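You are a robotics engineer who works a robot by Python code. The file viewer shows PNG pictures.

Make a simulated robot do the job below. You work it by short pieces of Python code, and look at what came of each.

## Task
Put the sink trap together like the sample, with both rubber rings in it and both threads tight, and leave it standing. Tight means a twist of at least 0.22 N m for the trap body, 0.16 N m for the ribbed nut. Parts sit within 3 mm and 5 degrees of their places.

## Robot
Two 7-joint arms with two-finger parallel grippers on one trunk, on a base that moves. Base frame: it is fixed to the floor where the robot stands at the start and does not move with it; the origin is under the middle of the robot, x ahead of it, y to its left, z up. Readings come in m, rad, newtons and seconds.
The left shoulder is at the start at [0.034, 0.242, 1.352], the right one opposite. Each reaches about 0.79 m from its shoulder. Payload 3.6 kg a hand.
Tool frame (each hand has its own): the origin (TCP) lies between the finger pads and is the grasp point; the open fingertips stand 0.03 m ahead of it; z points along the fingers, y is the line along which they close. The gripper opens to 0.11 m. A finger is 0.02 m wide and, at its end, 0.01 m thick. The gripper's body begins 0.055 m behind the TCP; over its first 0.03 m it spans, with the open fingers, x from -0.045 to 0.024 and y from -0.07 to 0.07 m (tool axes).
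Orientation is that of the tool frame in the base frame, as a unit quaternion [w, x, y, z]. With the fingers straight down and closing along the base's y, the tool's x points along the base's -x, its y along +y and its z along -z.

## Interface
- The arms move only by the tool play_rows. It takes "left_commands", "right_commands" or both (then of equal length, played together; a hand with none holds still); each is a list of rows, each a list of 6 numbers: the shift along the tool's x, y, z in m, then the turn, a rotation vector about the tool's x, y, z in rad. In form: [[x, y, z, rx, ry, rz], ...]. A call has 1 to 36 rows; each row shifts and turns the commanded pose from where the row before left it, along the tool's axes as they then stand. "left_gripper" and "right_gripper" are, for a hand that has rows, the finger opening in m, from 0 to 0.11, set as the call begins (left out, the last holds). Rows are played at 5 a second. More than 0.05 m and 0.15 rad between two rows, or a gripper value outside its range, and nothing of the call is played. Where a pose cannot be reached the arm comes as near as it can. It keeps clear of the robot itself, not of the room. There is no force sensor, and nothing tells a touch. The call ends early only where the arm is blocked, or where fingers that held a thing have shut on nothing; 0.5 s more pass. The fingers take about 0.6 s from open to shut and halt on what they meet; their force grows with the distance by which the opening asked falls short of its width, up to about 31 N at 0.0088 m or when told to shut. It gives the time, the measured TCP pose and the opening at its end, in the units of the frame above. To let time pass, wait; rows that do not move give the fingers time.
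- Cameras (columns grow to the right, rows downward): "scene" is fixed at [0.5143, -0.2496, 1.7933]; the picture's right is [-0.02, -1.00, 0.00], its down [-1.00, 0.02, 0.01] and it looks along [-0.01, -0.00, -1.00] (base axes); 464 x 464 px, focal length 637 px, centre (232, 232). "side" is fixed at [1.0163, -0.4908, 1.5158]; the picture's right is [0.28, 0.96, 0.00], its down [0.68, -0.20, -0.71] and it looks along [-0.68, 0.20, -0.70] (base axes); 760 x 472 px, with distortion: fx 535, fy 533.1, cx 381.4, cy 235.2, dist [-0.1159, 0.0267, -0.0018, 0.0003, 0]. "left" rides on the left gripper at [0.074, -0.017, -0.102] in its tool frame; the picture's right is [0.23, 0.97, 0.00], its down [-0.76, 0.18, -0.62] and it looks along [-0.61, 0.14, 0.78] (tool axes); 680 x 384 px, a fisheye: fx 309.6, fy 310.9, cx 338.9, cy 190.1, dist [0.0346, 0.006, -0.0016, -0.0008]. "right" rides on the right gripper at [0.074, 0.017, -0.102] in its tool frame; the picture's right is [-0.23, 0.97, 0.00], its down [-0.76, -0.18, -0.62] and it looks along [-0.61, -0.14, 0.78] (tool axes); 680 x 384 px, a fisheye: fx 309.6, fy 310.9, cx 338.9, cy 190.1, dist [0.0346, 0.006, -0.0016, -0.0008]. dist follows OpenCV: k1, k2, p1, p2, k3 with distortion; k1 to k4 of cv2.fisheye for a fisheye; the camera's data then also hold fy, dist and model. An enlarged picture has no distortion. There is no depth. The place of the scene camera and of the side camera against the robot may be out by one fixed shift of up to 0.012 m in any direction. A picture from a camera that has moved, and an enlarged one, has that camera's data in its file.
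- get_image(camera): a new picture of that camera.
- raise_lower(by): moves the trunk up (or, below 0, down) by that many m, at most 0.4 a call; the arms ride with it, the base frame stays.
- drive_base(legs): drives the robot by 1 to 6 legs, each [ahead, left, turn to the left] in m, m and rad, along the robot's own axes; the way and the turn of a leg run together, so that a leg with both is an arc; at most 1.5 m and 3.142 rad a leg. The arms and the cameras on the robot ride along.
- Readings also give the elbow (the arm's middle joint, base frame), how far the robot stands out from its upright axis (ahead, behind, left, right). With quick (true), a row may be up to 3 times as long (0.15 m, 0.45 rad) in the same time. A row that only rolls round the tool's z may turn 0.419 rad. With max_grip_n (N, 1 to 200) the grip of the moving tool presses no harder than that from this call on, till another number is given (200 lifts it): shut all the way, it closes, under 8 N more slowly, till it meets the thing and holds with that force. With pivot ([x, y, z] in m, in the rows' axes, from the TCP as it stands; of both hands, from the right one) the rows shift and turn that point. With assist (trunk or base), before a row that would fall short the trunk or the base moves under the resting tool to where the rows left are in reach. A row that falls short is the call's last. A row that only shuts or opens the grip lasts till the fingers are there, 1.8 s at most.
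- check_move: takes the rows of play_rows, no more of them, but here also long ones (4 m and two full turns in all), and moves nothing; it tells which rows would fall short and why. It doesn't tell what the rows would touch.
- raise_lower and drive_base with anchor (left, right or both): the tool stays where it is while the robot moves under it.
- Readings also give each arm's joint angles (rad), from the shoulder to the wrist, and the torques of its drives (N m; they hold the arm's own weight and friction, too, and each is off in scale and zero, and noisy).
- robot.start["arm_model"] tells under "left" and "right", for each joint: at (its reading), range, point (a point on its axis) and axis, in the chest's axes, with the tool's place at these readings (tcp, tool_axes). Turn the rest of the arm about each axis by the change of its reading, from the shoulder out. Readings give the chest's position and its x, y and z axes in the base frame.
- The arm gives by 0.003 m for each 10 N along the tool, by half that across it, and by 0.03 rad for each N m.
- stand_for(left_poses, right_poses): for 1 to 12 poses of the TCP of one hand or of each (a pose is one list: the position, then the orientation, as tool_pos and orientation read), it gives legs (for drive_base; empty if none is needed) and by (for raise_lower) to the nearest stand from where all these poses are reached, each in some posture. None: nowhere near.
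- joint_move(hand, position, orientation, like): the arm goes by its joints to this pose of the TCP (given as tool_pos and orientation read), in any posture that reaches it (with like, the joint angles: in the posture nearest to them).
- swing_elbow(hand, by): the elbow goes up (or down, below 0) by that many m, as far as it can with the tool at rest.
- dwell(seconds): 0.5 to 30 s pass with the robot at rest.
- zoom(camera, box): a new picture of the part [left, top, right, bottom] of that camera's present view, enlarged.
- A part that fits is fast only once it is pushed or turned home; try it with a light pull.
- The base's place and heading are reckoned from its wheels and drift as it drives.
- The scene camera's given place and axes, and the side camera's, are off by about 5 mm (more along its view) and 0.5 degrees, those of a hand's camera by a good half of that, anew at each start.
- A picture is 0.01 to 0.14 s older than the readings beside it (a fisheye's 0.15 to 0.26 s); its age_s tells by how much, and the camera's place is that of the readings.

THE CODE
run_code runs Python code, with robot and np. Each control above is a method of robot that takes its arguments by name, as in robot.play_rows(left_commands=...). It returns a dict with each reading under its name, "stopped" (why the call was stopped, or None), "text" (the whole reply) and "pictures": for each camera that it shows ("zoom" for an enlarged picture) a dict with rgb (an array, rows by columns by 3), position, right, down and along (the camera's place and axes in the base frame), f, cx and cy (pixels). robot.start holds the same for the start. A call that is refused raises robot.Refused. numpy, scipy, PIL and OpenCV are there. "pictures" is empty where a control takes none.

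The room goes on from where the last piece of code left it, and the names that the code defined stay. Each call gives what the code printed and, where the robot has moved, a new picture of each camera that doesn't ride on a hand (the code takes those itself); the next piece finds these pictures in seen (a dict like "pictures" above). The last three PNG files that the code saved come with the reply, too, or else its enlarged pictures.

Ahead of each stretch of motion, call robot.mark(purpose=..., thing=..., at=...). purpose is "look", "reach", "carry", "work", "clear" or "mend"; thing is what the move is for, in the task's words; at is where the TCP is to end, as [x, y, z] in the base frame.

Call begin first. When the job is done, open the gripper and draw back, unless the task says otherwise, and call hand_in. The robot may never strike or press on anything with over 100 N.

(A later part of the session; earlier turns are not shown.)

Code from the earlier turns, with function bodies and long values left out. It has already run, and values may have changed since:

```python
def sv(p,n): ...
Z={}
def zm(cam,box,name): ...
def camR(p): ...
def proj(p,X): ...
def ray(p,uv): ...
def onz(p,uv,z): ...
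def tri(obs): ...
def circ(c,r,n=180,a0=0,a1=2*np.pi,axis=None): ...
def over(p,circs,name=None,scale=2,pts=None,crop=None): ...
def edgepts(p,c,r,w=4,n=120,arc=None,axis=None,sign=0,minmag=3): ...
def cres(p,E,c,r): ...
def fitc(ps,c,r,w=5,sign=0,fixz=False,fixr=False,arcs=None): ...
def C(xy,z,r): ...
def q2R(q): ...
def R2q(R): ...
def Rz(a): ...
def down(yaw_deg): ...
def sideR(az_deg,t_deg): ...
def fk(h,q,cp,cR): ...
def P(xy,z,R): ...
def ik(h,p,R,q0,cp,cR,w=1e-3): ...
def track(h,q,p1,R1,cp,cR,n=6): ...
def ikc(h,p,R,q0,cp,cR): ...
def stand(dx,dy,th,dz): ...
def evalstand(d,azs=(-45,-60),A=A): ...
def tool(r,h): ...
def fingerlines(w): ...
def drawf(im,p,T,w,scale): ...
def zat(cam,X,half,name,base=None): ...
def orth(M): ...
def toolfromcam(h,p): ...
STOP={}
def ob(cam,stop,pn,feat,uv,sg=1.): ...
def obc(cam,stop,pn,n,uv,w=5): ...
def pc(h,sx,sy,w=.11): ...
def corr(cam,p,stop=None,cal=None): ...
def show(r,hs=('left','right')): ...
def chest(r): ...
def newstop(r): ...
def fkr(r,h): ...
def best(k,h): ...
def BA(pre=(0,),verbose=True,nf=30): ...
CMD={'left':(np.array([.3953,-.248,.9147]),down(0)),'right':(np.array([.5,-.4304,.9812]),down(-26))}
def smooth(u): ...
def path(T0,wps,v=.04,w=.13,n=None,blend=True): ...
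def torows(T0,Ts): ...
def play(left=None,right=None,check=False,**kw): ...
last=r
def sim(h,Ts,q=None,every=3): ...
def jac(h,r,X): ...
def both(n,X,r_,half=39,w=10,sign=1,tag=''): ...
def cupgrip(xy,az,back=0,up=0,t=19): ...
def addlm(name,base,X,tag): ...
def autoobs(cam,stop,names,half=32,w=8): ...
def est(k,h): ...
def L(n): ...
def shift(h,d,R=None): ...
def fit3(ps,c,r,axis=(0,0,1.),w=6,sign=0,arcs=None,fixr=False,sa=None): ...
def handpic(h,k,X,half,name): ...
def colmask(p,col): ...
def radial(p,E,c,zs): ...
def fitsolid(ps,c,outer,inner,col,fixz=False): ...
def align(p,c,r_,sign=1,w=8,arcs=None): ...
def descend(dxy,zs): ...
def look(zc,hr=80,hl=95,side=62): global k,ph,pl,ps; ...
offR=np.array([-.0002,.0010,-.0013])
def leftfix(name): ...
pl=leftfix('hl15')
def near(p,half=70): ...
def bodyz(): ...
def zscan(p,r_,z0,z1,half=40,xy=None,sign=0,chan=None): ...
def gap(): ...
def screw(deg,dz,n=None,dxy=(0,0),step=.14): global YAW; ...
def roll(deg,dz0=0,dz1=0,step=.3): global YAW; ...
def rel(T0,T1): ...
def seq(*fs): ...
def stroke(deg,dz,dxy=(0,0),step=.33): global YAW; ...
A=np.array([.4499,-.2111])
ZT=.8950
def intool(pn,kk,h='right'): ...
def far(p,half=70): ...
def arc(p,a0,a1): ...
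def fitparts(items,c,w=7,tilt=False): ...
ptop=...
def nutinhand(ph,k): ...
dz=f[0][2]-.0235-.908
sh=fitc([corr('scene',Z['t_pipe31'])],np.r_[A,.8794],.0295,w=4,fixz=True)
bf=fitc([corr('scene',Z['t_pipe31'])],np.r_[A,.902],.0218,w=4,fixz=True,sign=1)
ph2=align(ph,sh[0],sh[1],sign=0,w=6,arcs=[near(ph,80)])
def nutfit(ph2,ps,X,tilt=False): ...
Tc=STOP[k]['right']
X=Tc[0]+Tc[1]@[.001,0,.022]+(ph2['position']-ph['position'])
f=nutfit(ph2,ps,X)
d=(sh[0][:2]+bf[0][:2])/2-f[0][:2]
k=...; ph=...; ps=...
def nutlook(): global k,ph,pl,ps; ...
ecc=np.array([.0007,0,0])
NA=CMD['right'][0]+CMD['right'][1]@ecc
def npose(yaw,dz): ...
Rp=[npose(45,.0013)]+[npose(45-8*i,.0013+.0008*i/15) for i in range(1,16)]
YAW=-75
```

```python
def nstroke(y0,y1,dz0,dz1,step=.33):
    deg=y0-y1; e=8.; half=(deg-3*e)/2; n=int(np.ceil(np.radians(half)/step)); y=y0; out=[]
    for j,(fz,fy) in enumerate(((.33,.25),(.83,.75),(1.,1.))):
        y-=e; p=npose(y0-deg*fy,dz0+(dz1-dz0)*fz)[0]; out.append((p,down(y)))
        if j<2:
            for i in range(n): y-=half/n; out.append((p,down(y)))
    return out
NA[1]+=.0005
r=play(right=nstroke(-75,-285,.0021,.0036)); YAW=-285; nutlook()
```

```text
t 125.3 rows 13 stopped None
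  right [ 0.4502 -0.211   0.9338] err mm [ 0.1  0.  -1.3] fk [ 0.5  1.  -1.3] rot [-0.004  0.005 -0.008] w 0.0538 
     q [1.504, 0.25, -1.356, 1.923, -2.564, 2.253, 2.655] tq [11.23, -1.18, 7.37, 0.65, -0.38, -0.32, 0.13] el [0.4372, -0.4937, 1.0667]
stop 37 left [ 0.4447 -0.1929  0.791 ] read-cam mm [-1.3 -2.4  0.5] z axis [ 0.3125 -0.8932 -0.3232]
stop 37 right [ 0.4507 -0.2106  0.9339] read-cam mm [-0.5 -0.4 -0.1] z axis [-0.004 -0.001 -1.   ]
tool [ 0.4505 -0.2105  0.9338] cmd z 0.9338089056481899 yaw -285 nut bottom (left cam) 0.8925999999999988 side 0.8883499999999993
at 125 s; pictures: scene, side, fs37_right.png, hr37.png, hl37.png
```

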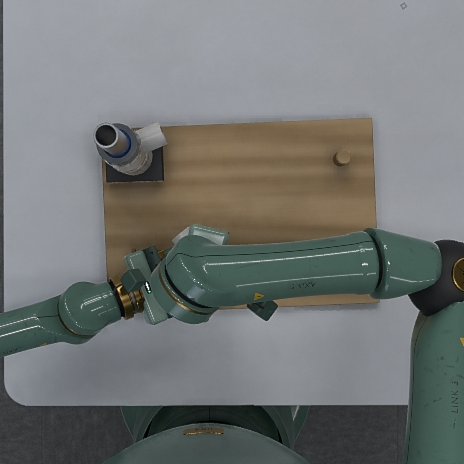

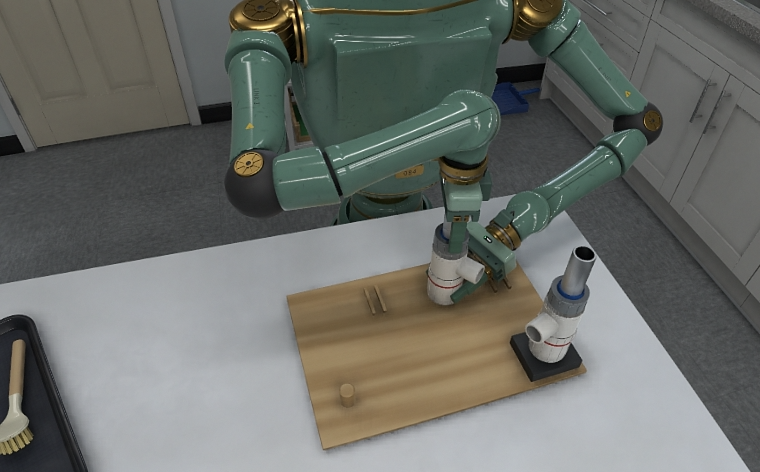

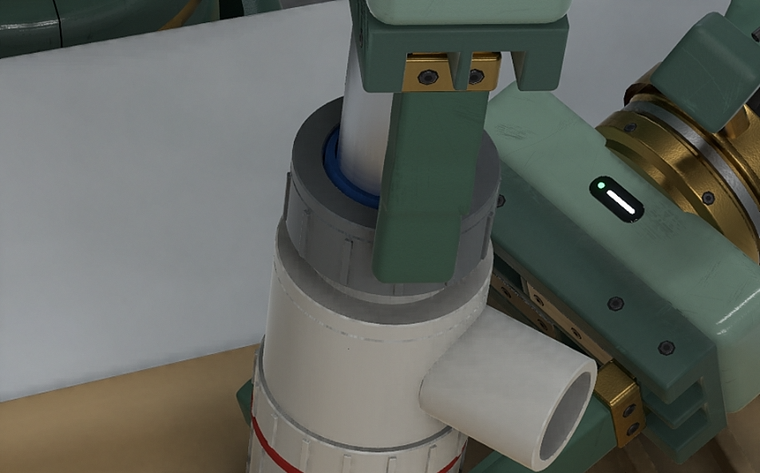

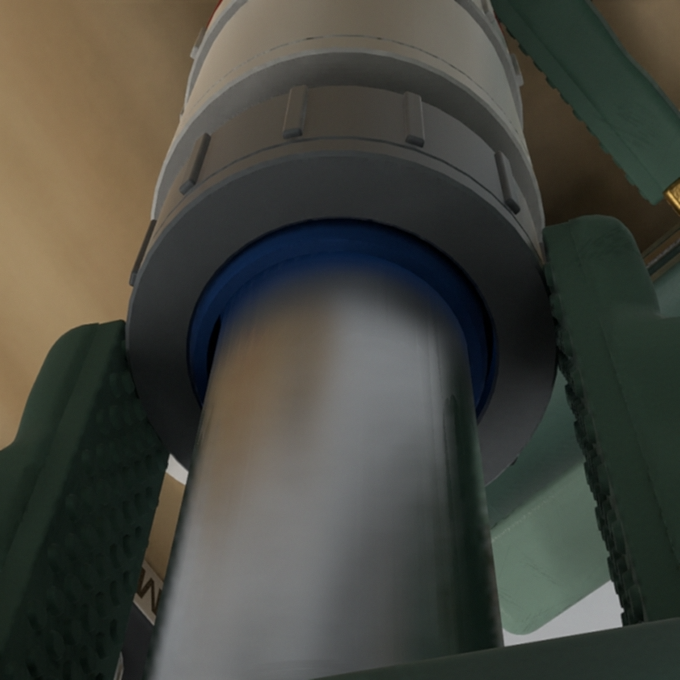

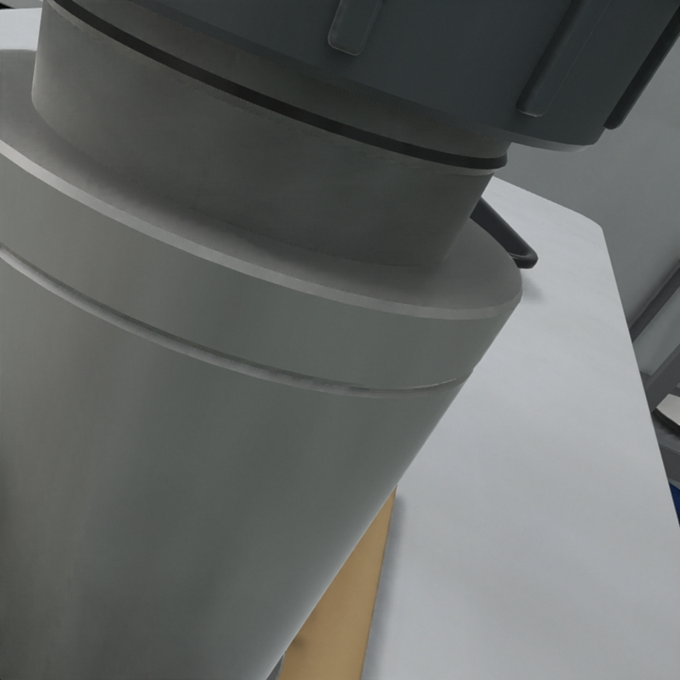

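```python
cen=np.r_[NA[:2],CMD['right'][0][2]]
r=play(right=seq(lambda:[CMD['right'],(cen,CMD['right'][1])],lambda:roll(-330,step=.4)),right_gripper=0.07,max_grip_n=200)
nutlook()
r=play(right=[CMD['right']],right_gripper=0.042,max_grip_n=12)
nutlook(); ref_h=ph
if .052<r['right_gripper_width']<.058:
    r=play(right=stroke(240,.002))
nutlook()
sv(np.hstack([ref_h['rgb'],ph['rgb']]),'a.png');sv(ps,'b.png');sv(pl,'c.png')
```

```text
t 129.5 rows 18 stopped None
  right [ 0.4509 -0.2108  0.9329] err mm [ 0.9  0.9 -2.2] fk [ 1.   0.2 -0.8] rot [0.004 0.002 0.007] w 0.0698 
     q [2.059, 0.22, -1.916, 1.934, -1.798, 1.435, -2.716] tq [12.72, 1.38, 7.41, -0.74, -0.03, 0.16, 0.13] el [0.4379, -0.4834, 1.2204]
stop 38 left [ 0.4433 -0.1938  0.7924] read-cam mm [-0.1 -1.6 -0.9] z axis [ 0.3127 -0.8926 -0.3248]
stop 38 right [ 0.4505 -0.2101  0.9346] read-cam mm [ 0.4 -0.7 -1.7] z axis [-0.0008  0.0031 -1.    ]
tool [ 0.4508 -0.2108  0.9339] cmd z 0.9338089056481899 yaw 45 nut bottom (left cam) 0.8880499999999993 side 0.8894499999999992
t 130.7 rows 1 stopped None
  right [ 0.4519 -0.2108  0.9334] err mm [ 1.9  0.9 -1.7] fk [ 2.   0.2 -0.7] rot [ 0.003  0.003 -0.001] w 0.0544 
     q [2.058, 0.22, -1.916, 1.929, -1.796, 1.436, -2.714] tq [12.59, 1.47, 8.23, -1.37, -0.07, 0.12, 0.04] el [0.4369, -0.4876, 1.2152]
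stop 39 left [ 0.4433 -0.1938  0.7924] read-cam mm [-0.1 -1.6 -0.8] z axis [ 0.3123 -0.8926 -0.3252]
stop 39 right [ 0.4515 -0.2104  0.9336] read-cam mm [ 0.4 -0.4 -0.2] z axis [-0.003   0.0047 -1.    ]
tool [ 0.4518 -0.2109  0.9338] cmd z 0.9338089056481899 yaw 45 nut bottom (left cam) 0.8880499999999993 side 0.8884499999999993
t 134.3 rows 15 stopped None
  right [ 0.4496 -0.2106  0.931 ] err mm [-0.4  1.1 -2.1] fk [-0.5  0.9 -1.3] rot [-0.004  0.003 -0.005] w 0.0546 
     q [1.705, 0.274, -1.574, 1.927, -2.244, 1.916, 1.3] tq [13.49, -0.15, 8.09, -0.21, -0.76, -0.24, 0.15] el [0.444, -0.499, 1.1235]
stop 40 left [ 0.4446 -0.1935  0.7923] read-cam mm [ 0.2 -1.7 -0.1] z axis [ 0.3124 -0.892  -0.3268]
stop 40 right [ 0.4496 -0.211   0.9317] read-cam mm [ 0.   0.4 -0.7] z axis [-0.0041 -0.0024 -1.    ]
tool [ 0.4496 -0.2108  0.9315] cmd z 0.9318089056481899 yaw -195 nut bottom (left cam) 0.8920499999999989 side 0.8841499999999998
at 134 s; pictures: scene, side, a.png, b.png, c.png
```

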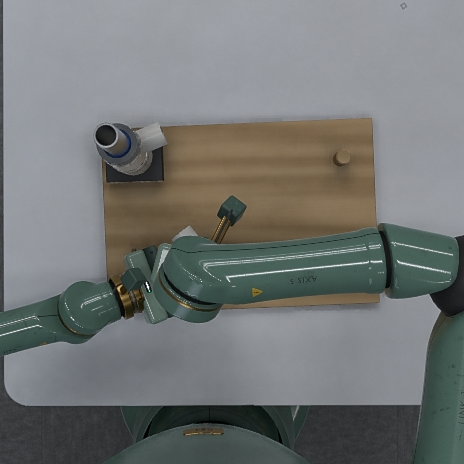

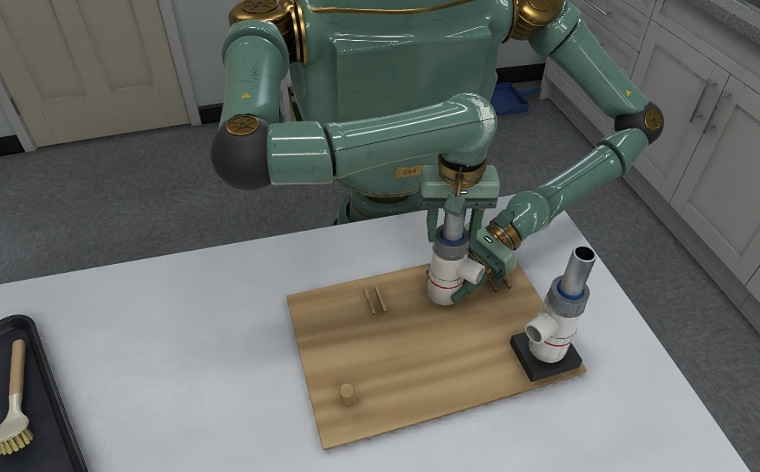

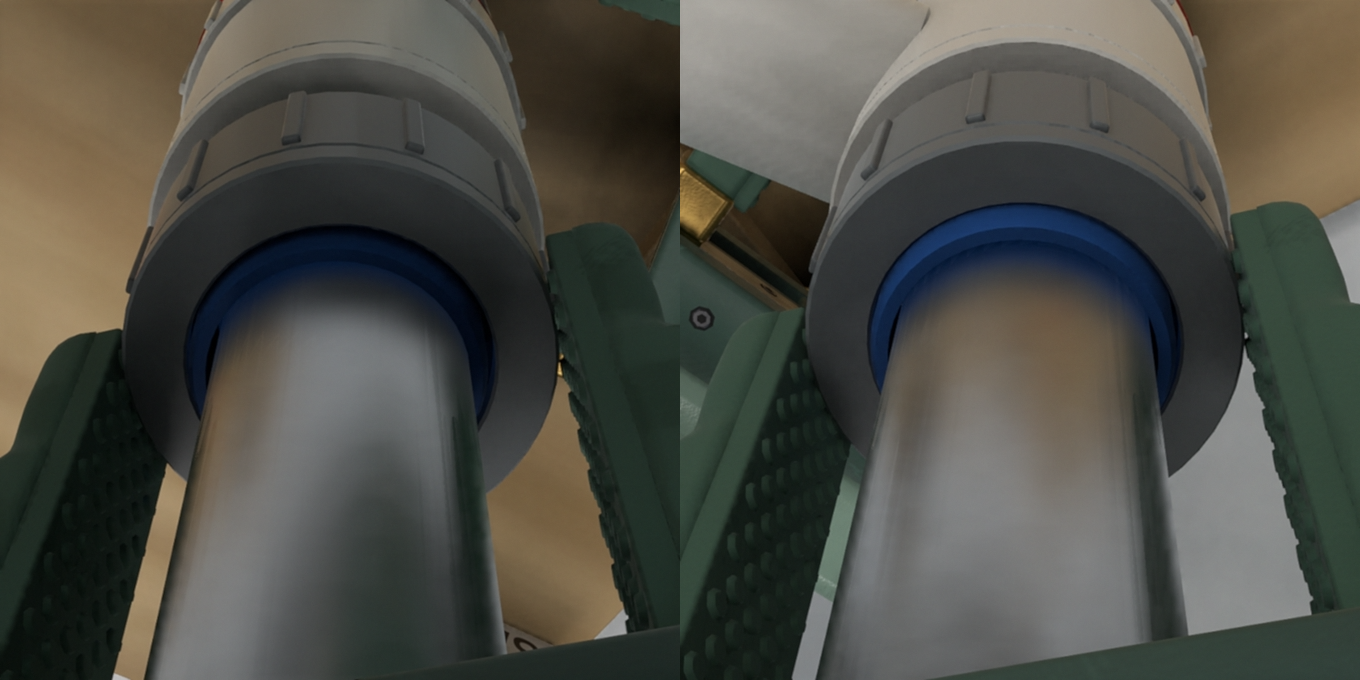

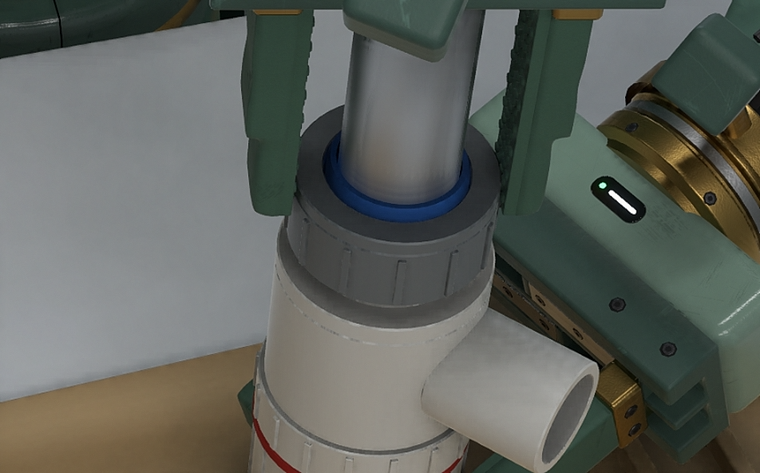

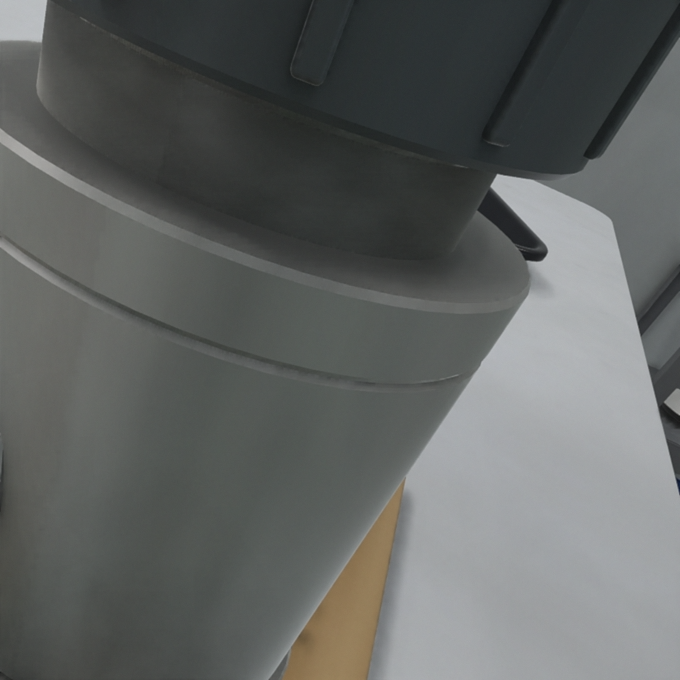

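```python
ref_h=ph
r=play(right=screw(48,.0003))
if r['right_joint torques'][6]<.4:
    r=play(right=screw(44,.0003))
nutlook()
sv(np.hstack([ref_h['rgb'],ph['rgb']]),'a.png');sv(ps,'b.png');sv(pl,'c.png')
```

```text
t 135.8 rows 6 stopped None
  right [ 0.4506 -0.2107  0.9305] err mm [ 0.6  1.  -2.3] fk [ 0.1  0.7 -1.6] rot [ 0.     0.004 -0.004] w 0.0546 
     q [1.604, 0.271, -1.473, 1.925, -2.386, 2.063, 2.049] tq [12.44, -0.12, 7.76, 0.1, -0.4, 0.24, 0.14] el [0.442, -0.5, 1.0953]
t 137.4 rows 6 stopped None
  right [ 0.4506 -0.2109  0.9301] err mm [ 0.6  0.8 -2.4] fk [-0.3  0.8 -1.5] rot [ 0.     0.    -0.003] w 0.0546 
     q [1.508, 0.258, -1.377, 1.929, -2.545, 2.215, 2.71] tq [11.79, 0.17, 7.5, 0.91, -0.1, 0.37, 0.13] el [0.4361, -0.4981, 1.0676]
stop 41 left [ 0.4447 -0.1937  0.7925] read-cam mm [-2.1 -1.6  0.3] z axis [ 0.3163 -0.8901 -0.3282]
stop 41 right [ 0.4503 -0.2109  0.9317] read-cam mm [ 0.3  0.  -1.6] z axis [-0.0002  0.0023 -1.    ]
tool [ 0.4502 -0.2109  0.9309] cmd z 0.9312089056481899 yaw -287 nut bottom (left cam) 0.8917499999999989 side 0.8890499999999992
at 137 s; pictures: scene, side, a.png, b.png, c.png
```

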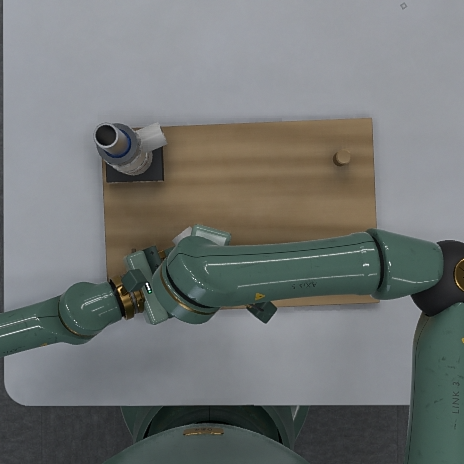

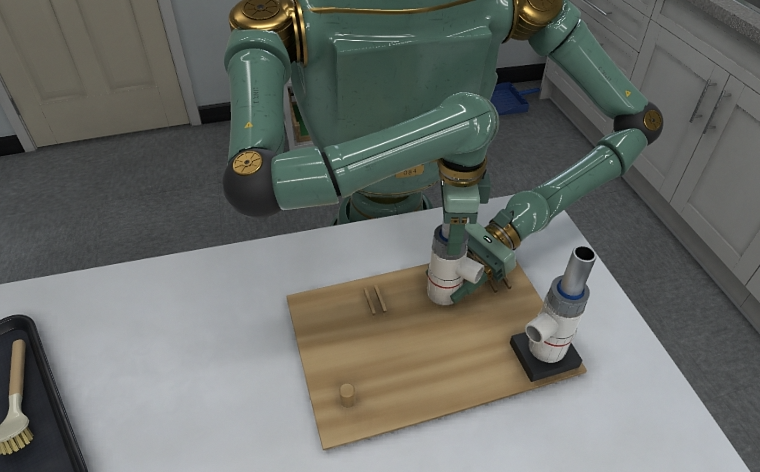

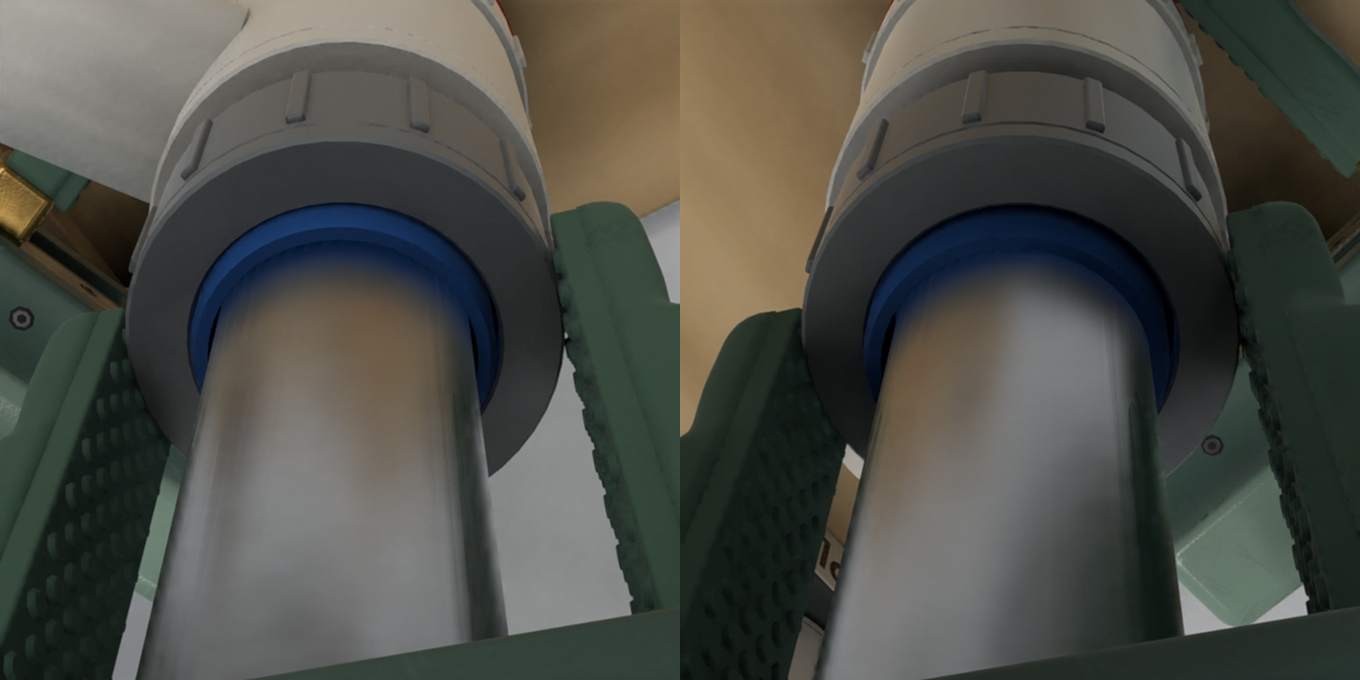

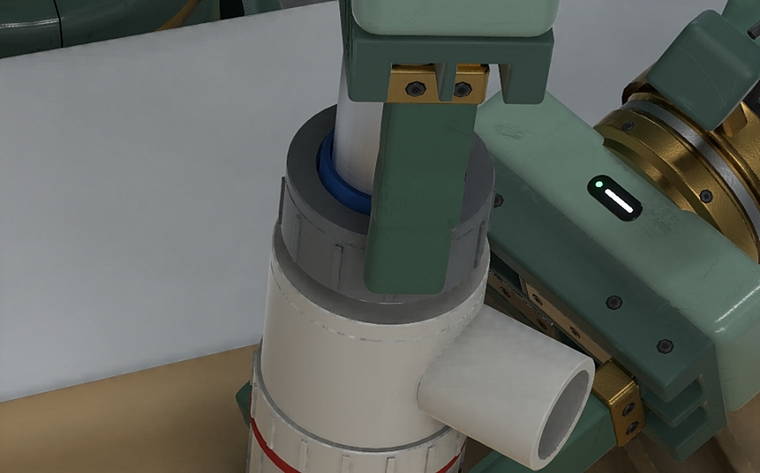

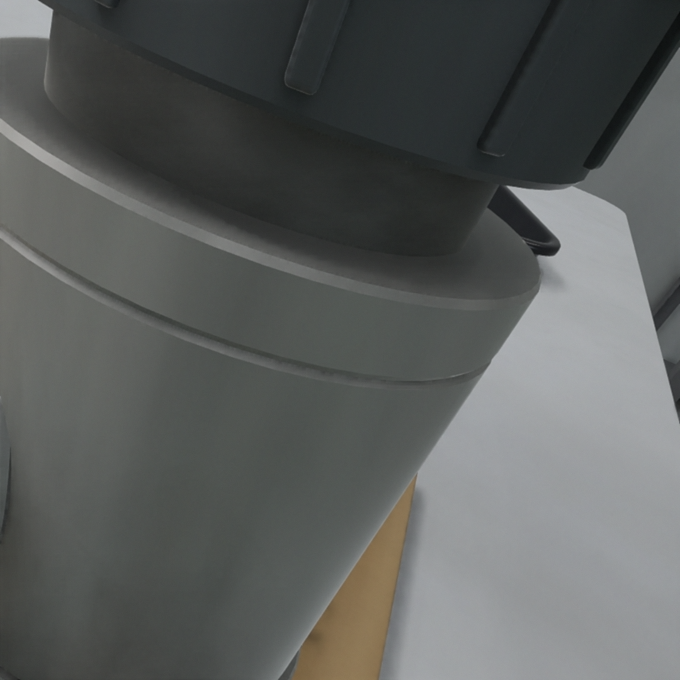

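```python
r=play(right=seq(lambda:[CMD['right'],shift('right',[0,0,.0007])],lambda:roll(-150,step=.4)),right_gripper=0.07,max_grip_n=200)
r=play(right=[CMD['right']],right_gripper=0.042,max_grip_n=12)
nutlook(); ref_h=ph
if .052<r['right_gripper_width']<.058:
    r=play(right=screw(72,.0005))
    if r['right_joint torques'][6]<.4: r=play(right=screw(32,.0002))
nutlook()
sv(np.hstack([ref_h['rgb'],ph['rgb']]),'a.png');sv(ps,'b.png');sv(pl,'c.png')
```

```text
t 140.1 rows 10 stopped None
  right [ 0.4506 -0.2109  0.9302] err mm [ 0.6  0.8 -3. ] fk [ 0.1  0.4 -2.2] rot [0.003 0.003 0.003] w 0.0696 
     q [1.824, 0.271, -1.696, 1.93, -2.086, 1.738, 0.365] tq [12.59, -0.61, 7.74, -0.13, -0.08, 0.14, 0.12] el [0.4439, -0.4987, 1.1562]
t 141.2 rows 1 stopped None
  right [ 0.45   -0.2098  0.9304] err mm [ 0.   1.9 -2.8] fk [-0.1  1.2 -2.4] rot [ 0.     0.004 -0.001] w 0.0542 
     q [1.824, 0.267, -1.696, 1.927, -2.086, 1.742, 0.368] tq [13.1, -0.15, 8.6, 0.61, 0.12, 0.11, 0.12] el [0.4438, -0.4989, 1.1545]
stop 42 left [ 0.4447 -0.1931  0.7924] read-cam mm [-2.5 -2.   0.2] z axis [ 0.3137 -0.8928 -0.3233]
stop 42 right [ 0.4505 -0.211   0.9304] read-cam mm [-0.5  1.2 -0. ] z axis [-0.003  -0.0011 -1.    ]
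tool [ 0.4501 -0.2104  0.9306] cmd z 0.93190890564819 yaw -137 nut bottom (left cam) 0.8922499999999989 side 0.8863999999999995
t 143.5 rows 9 stopped None
  right [ 0.4501 -0.2111  0.9298] err mm [ 0.1  0.6 -2.9] fk [ 0.1 -0.1 -2.2] rot [-0.002  0.001  0.005] w 0.0546 
     q [1.682, 0.276, -1.55, 1.93, -2.281, 1.953, 1.517] tq [11.95, -0.1, 8.32, 0.73, -0.04, 0.09, 0.44] el [0.4435, -0.5003, 1.1132]
stop 43 left [ 0.4445 -0.193   0.7924] read-cam mm [-2.3 -1.8  0.2] z axis [ 0.3038 -0.8951 -0.3264]
stop 43 right [ 0.4508 -0.211   0.9318] read-cam mm [-0.7 -0.1 -2. ] z axis [-0.0001 -0.002  -1.    ]
tool [ 0.4503 -0.2113  0.9307] cmd z 0.93140890564819 yaw -209 nut bottom (left cam) 0.8917999999999989 side 0.8861499999999995
at 143 s; pictures: scene, side, a.png, b.png, c.png
```

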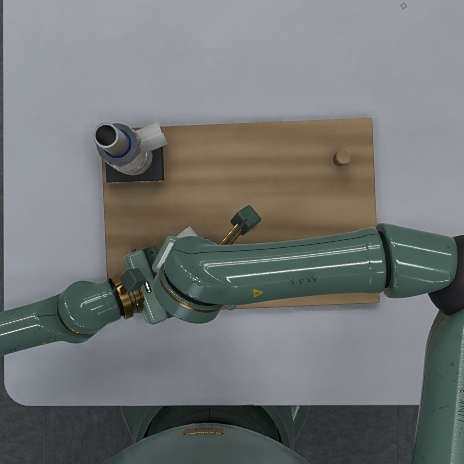

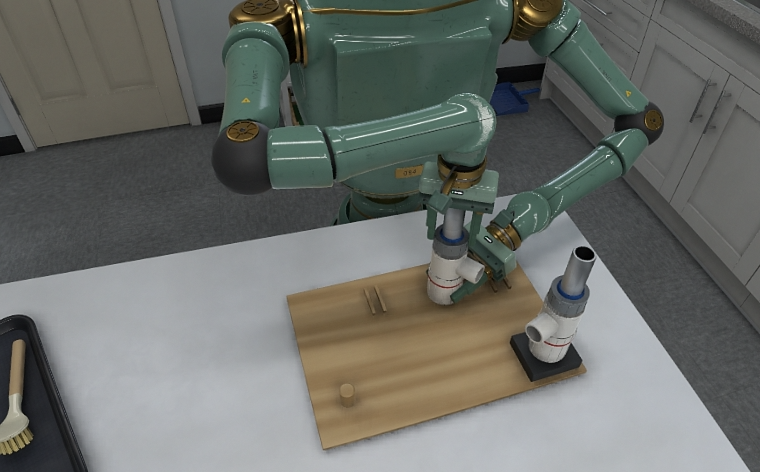

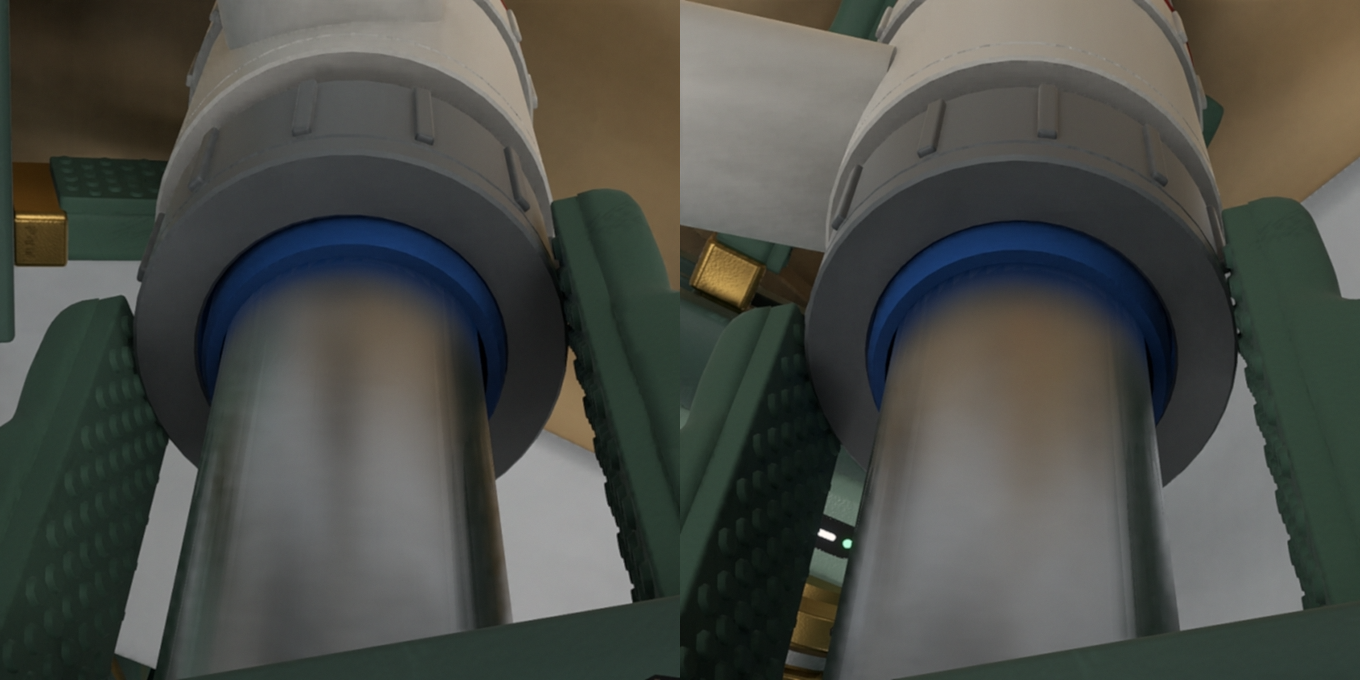

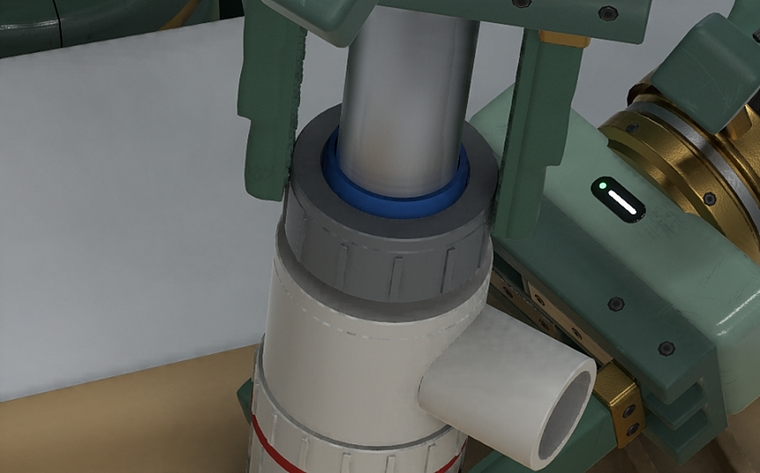

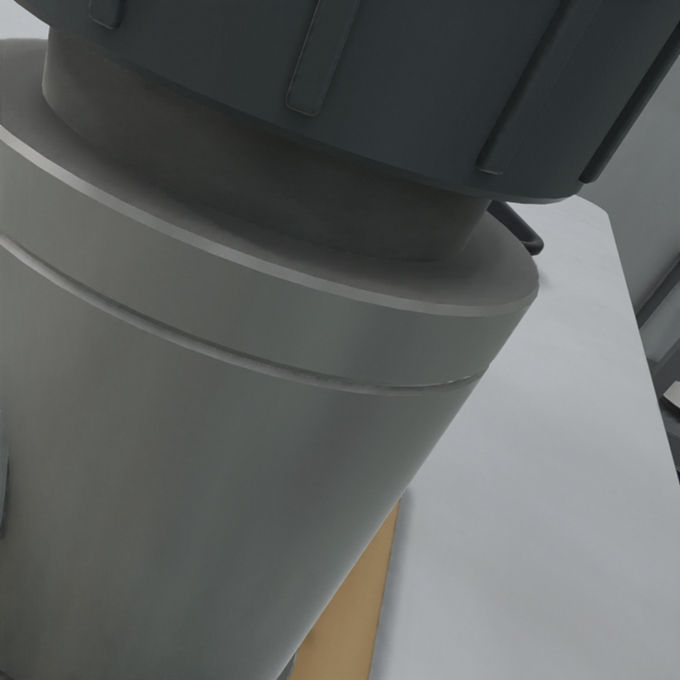

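```python
robot.mark(purpose='clear',thing='ribbed nut',at=[.43,-.42,1.05])
r=play(right=[shift('right',[0,0,.001])]*2,right_gripper=0.08,max_grip_n=200)
Ac=CMD['right'][0][:2]
Rp=path(CMD['right'],[(np.r_[Ac,1.035],down(YAW)),(np.r_[Ac+[-.007,-.07],1.055],down(YAW)),(np.array([.43,-.42,1.05]),down(YAW))],v=.03)
print(play(right=Rp,check=True)['text'])
if r['right_gripper_width']>.07:
    r=play(right=Rp)
    zl=CMD['left'][1][:,2]; Le=shift('left',-.13*zl+[0,0,.03])
    robot.mark(purpose='clear',thing='sink trap',at=[float(v) for v in Le[0]])
    r=play(left=[CMD['left']],left_gripper=0.085)
    Lp=path(CMD['left'],[shift('left',-.07*zl),Le],v=.02); print(play(left=Lp,check=True)['text'])
    if r['left_gripper_width']>.08: r=play(left=Lp)
pt_=both('pipe',np.r_[A,.984],.0129,tag='end')
st_=both('samp',L('samp2'),.0129,tag='end')
def stack(xy,ztop,tag):
    a=corr('side',zat('side',np.r_[xy+[.009,0],ztop-.075],62,'e1'+tag)); b=corr('scene',zat('scene',np.r_[xy+[.009,0],ztop-.075],39,'e2'+tag))
    az=np.arctan2(*(a['position'][:2]-xy)[::-1]); bz=np.arctan2(*(b['position'][:2]-xy)[::-1])
    for nm,dz,rr in(('nut hole',-.0745,.0197),('blue top',-.0695,.0182)):
        f=fitc([a,b],np.r_[xy,ztop+dz],rr,w=3,fixr=True,arcs=[(az-1.4,az+1.4),(bz-1.3,bz+1.3)]); print(tag,nm,((f[0]-np.r_[xy,ztop])*1e3).round(2),f[2])
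stack(pt_[:2],pt_[2],'mine'); stack(st_[:2],st_[2],'sample')
zm('side',[385,185,525,315],'fin_a'); zm('side',[490,240,630,380],'fin_b'); zm('scene',[85,105,265,300],'fin_c');
```

```text
t 144.1 rows 2 stopped None
  right [ 0.4504 -0.2105  0.9312] err mm [ 0.4  1.2 -2.5] fk [-0.4  0.7 -2.5] rot [ 0.     0.    -0.003] w 0.0795 
     q [1.682, 0.274, -1.548, 1.93, -2.281, 1.955, 1.524] tq [12.23, 0.07, 8.17, 0.97, -0.09, 0.14, 0.13] el [0.4435, -0.5003, 1.1132]
every row is in reach
t 147.1 rows 13 stopped None
  right [ 0.4277 -0.4194  1.0476] err mm [-2.3  0.6 -2.4] fk [-1.3  0.6 -1.5] rot [ 0.     0.    -0.003] w 0.0795 
     q [1.965, 0.977, -1.428, 2.262, -2.032, 2.155, 1.077] tq [9.9, -0.88, 6.64, -1.05, -0.1, 0.19, 0.03] el [0.3315, -0.6867, 1.1853]
t 147.7 rows 1 stopped None
  left [ 0.4425 -0.195   0.7932] err mm [-2.3  0.7 -0.2] fk [-1.   0.2  0.7] rot [ 0.002  0.002 -0.001] w 0.0852 
     q [0.949, 0.757, -1.62, 1.967, -0.398, -0.14, -1.874] tq [9.49, 1.23, 5.14, 5.11, -0.35, 0.12, 0.0] el [0.3064, 0.235, 0.9569]
every row is in reach
t 150.2 rows 10 stopped None
  left [ 0.4031 -0.0787  0.8661] err mm [-0.6  1.1  0.4] fk [-1.5  0.7  1.7] rot [ 0.002  0.002 -0.001] w 0.0852 
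     q [0.915, 1.248, -1.513, 2.304, -0.475, 0.058, -1.871] tq [6.38, 4.52, 4.87, 4.25, -0.19, 0.21, -0.03] el [0.2225, 0.3285, 1.0436]
pipe (array([ 0.4502, -0.2113,  0.9839]), np.float64(0.01291), 0.054, [120, 120])
samp (array([ 0.6216, -0.0976,  1.0063]), np.float64(0.01291), 0.002, [120, 120])
mine nut hole [ -0.13  -0.17 -74.27] 0.056
mine blue top [  0.04  -0.28 -69.01] 0.037
sample nut hole [ -0.02  -0.07 -74.63] 0.057
sample blue top [  0.01  -0.06 -68.84] 0.045
at 150 s; pictures: scene, side, fin_a.png, fin_b.png, fin_c.png
```

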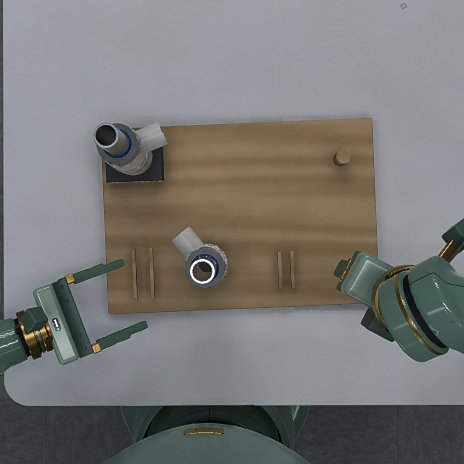

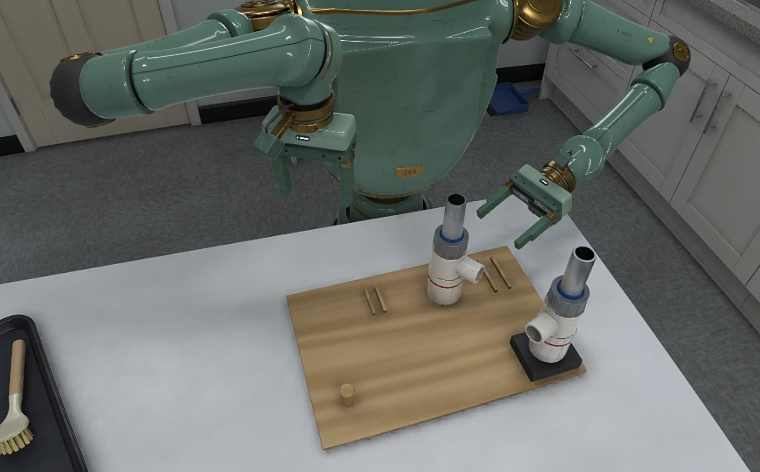

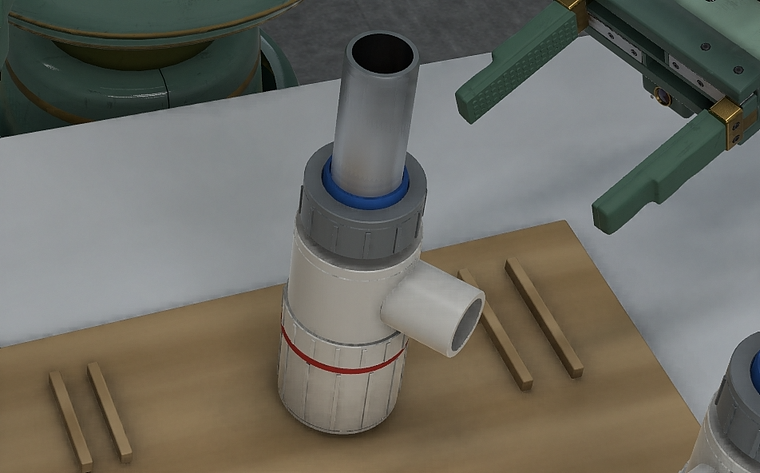

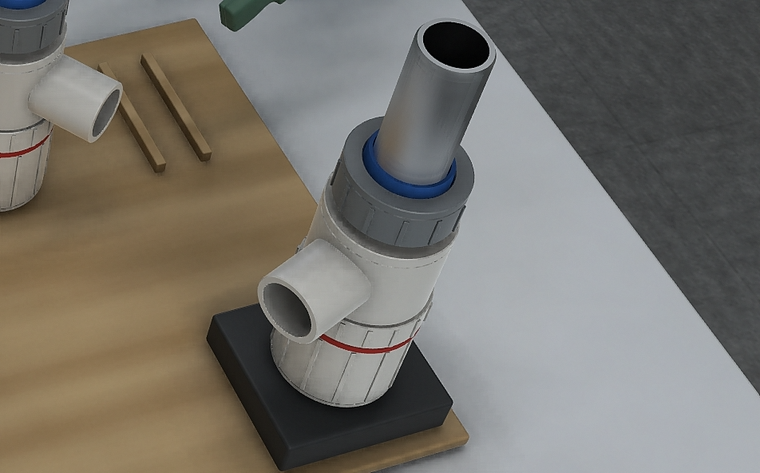

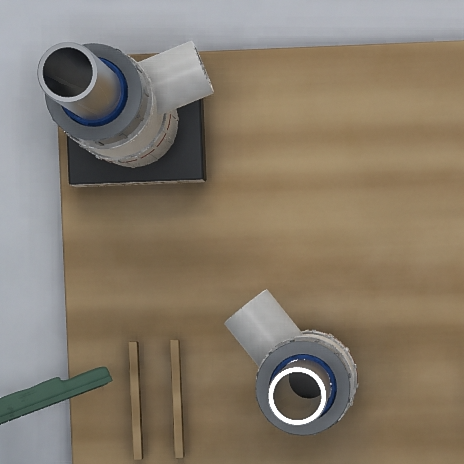

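Request:
hand_in()

```text
Handed in.
```

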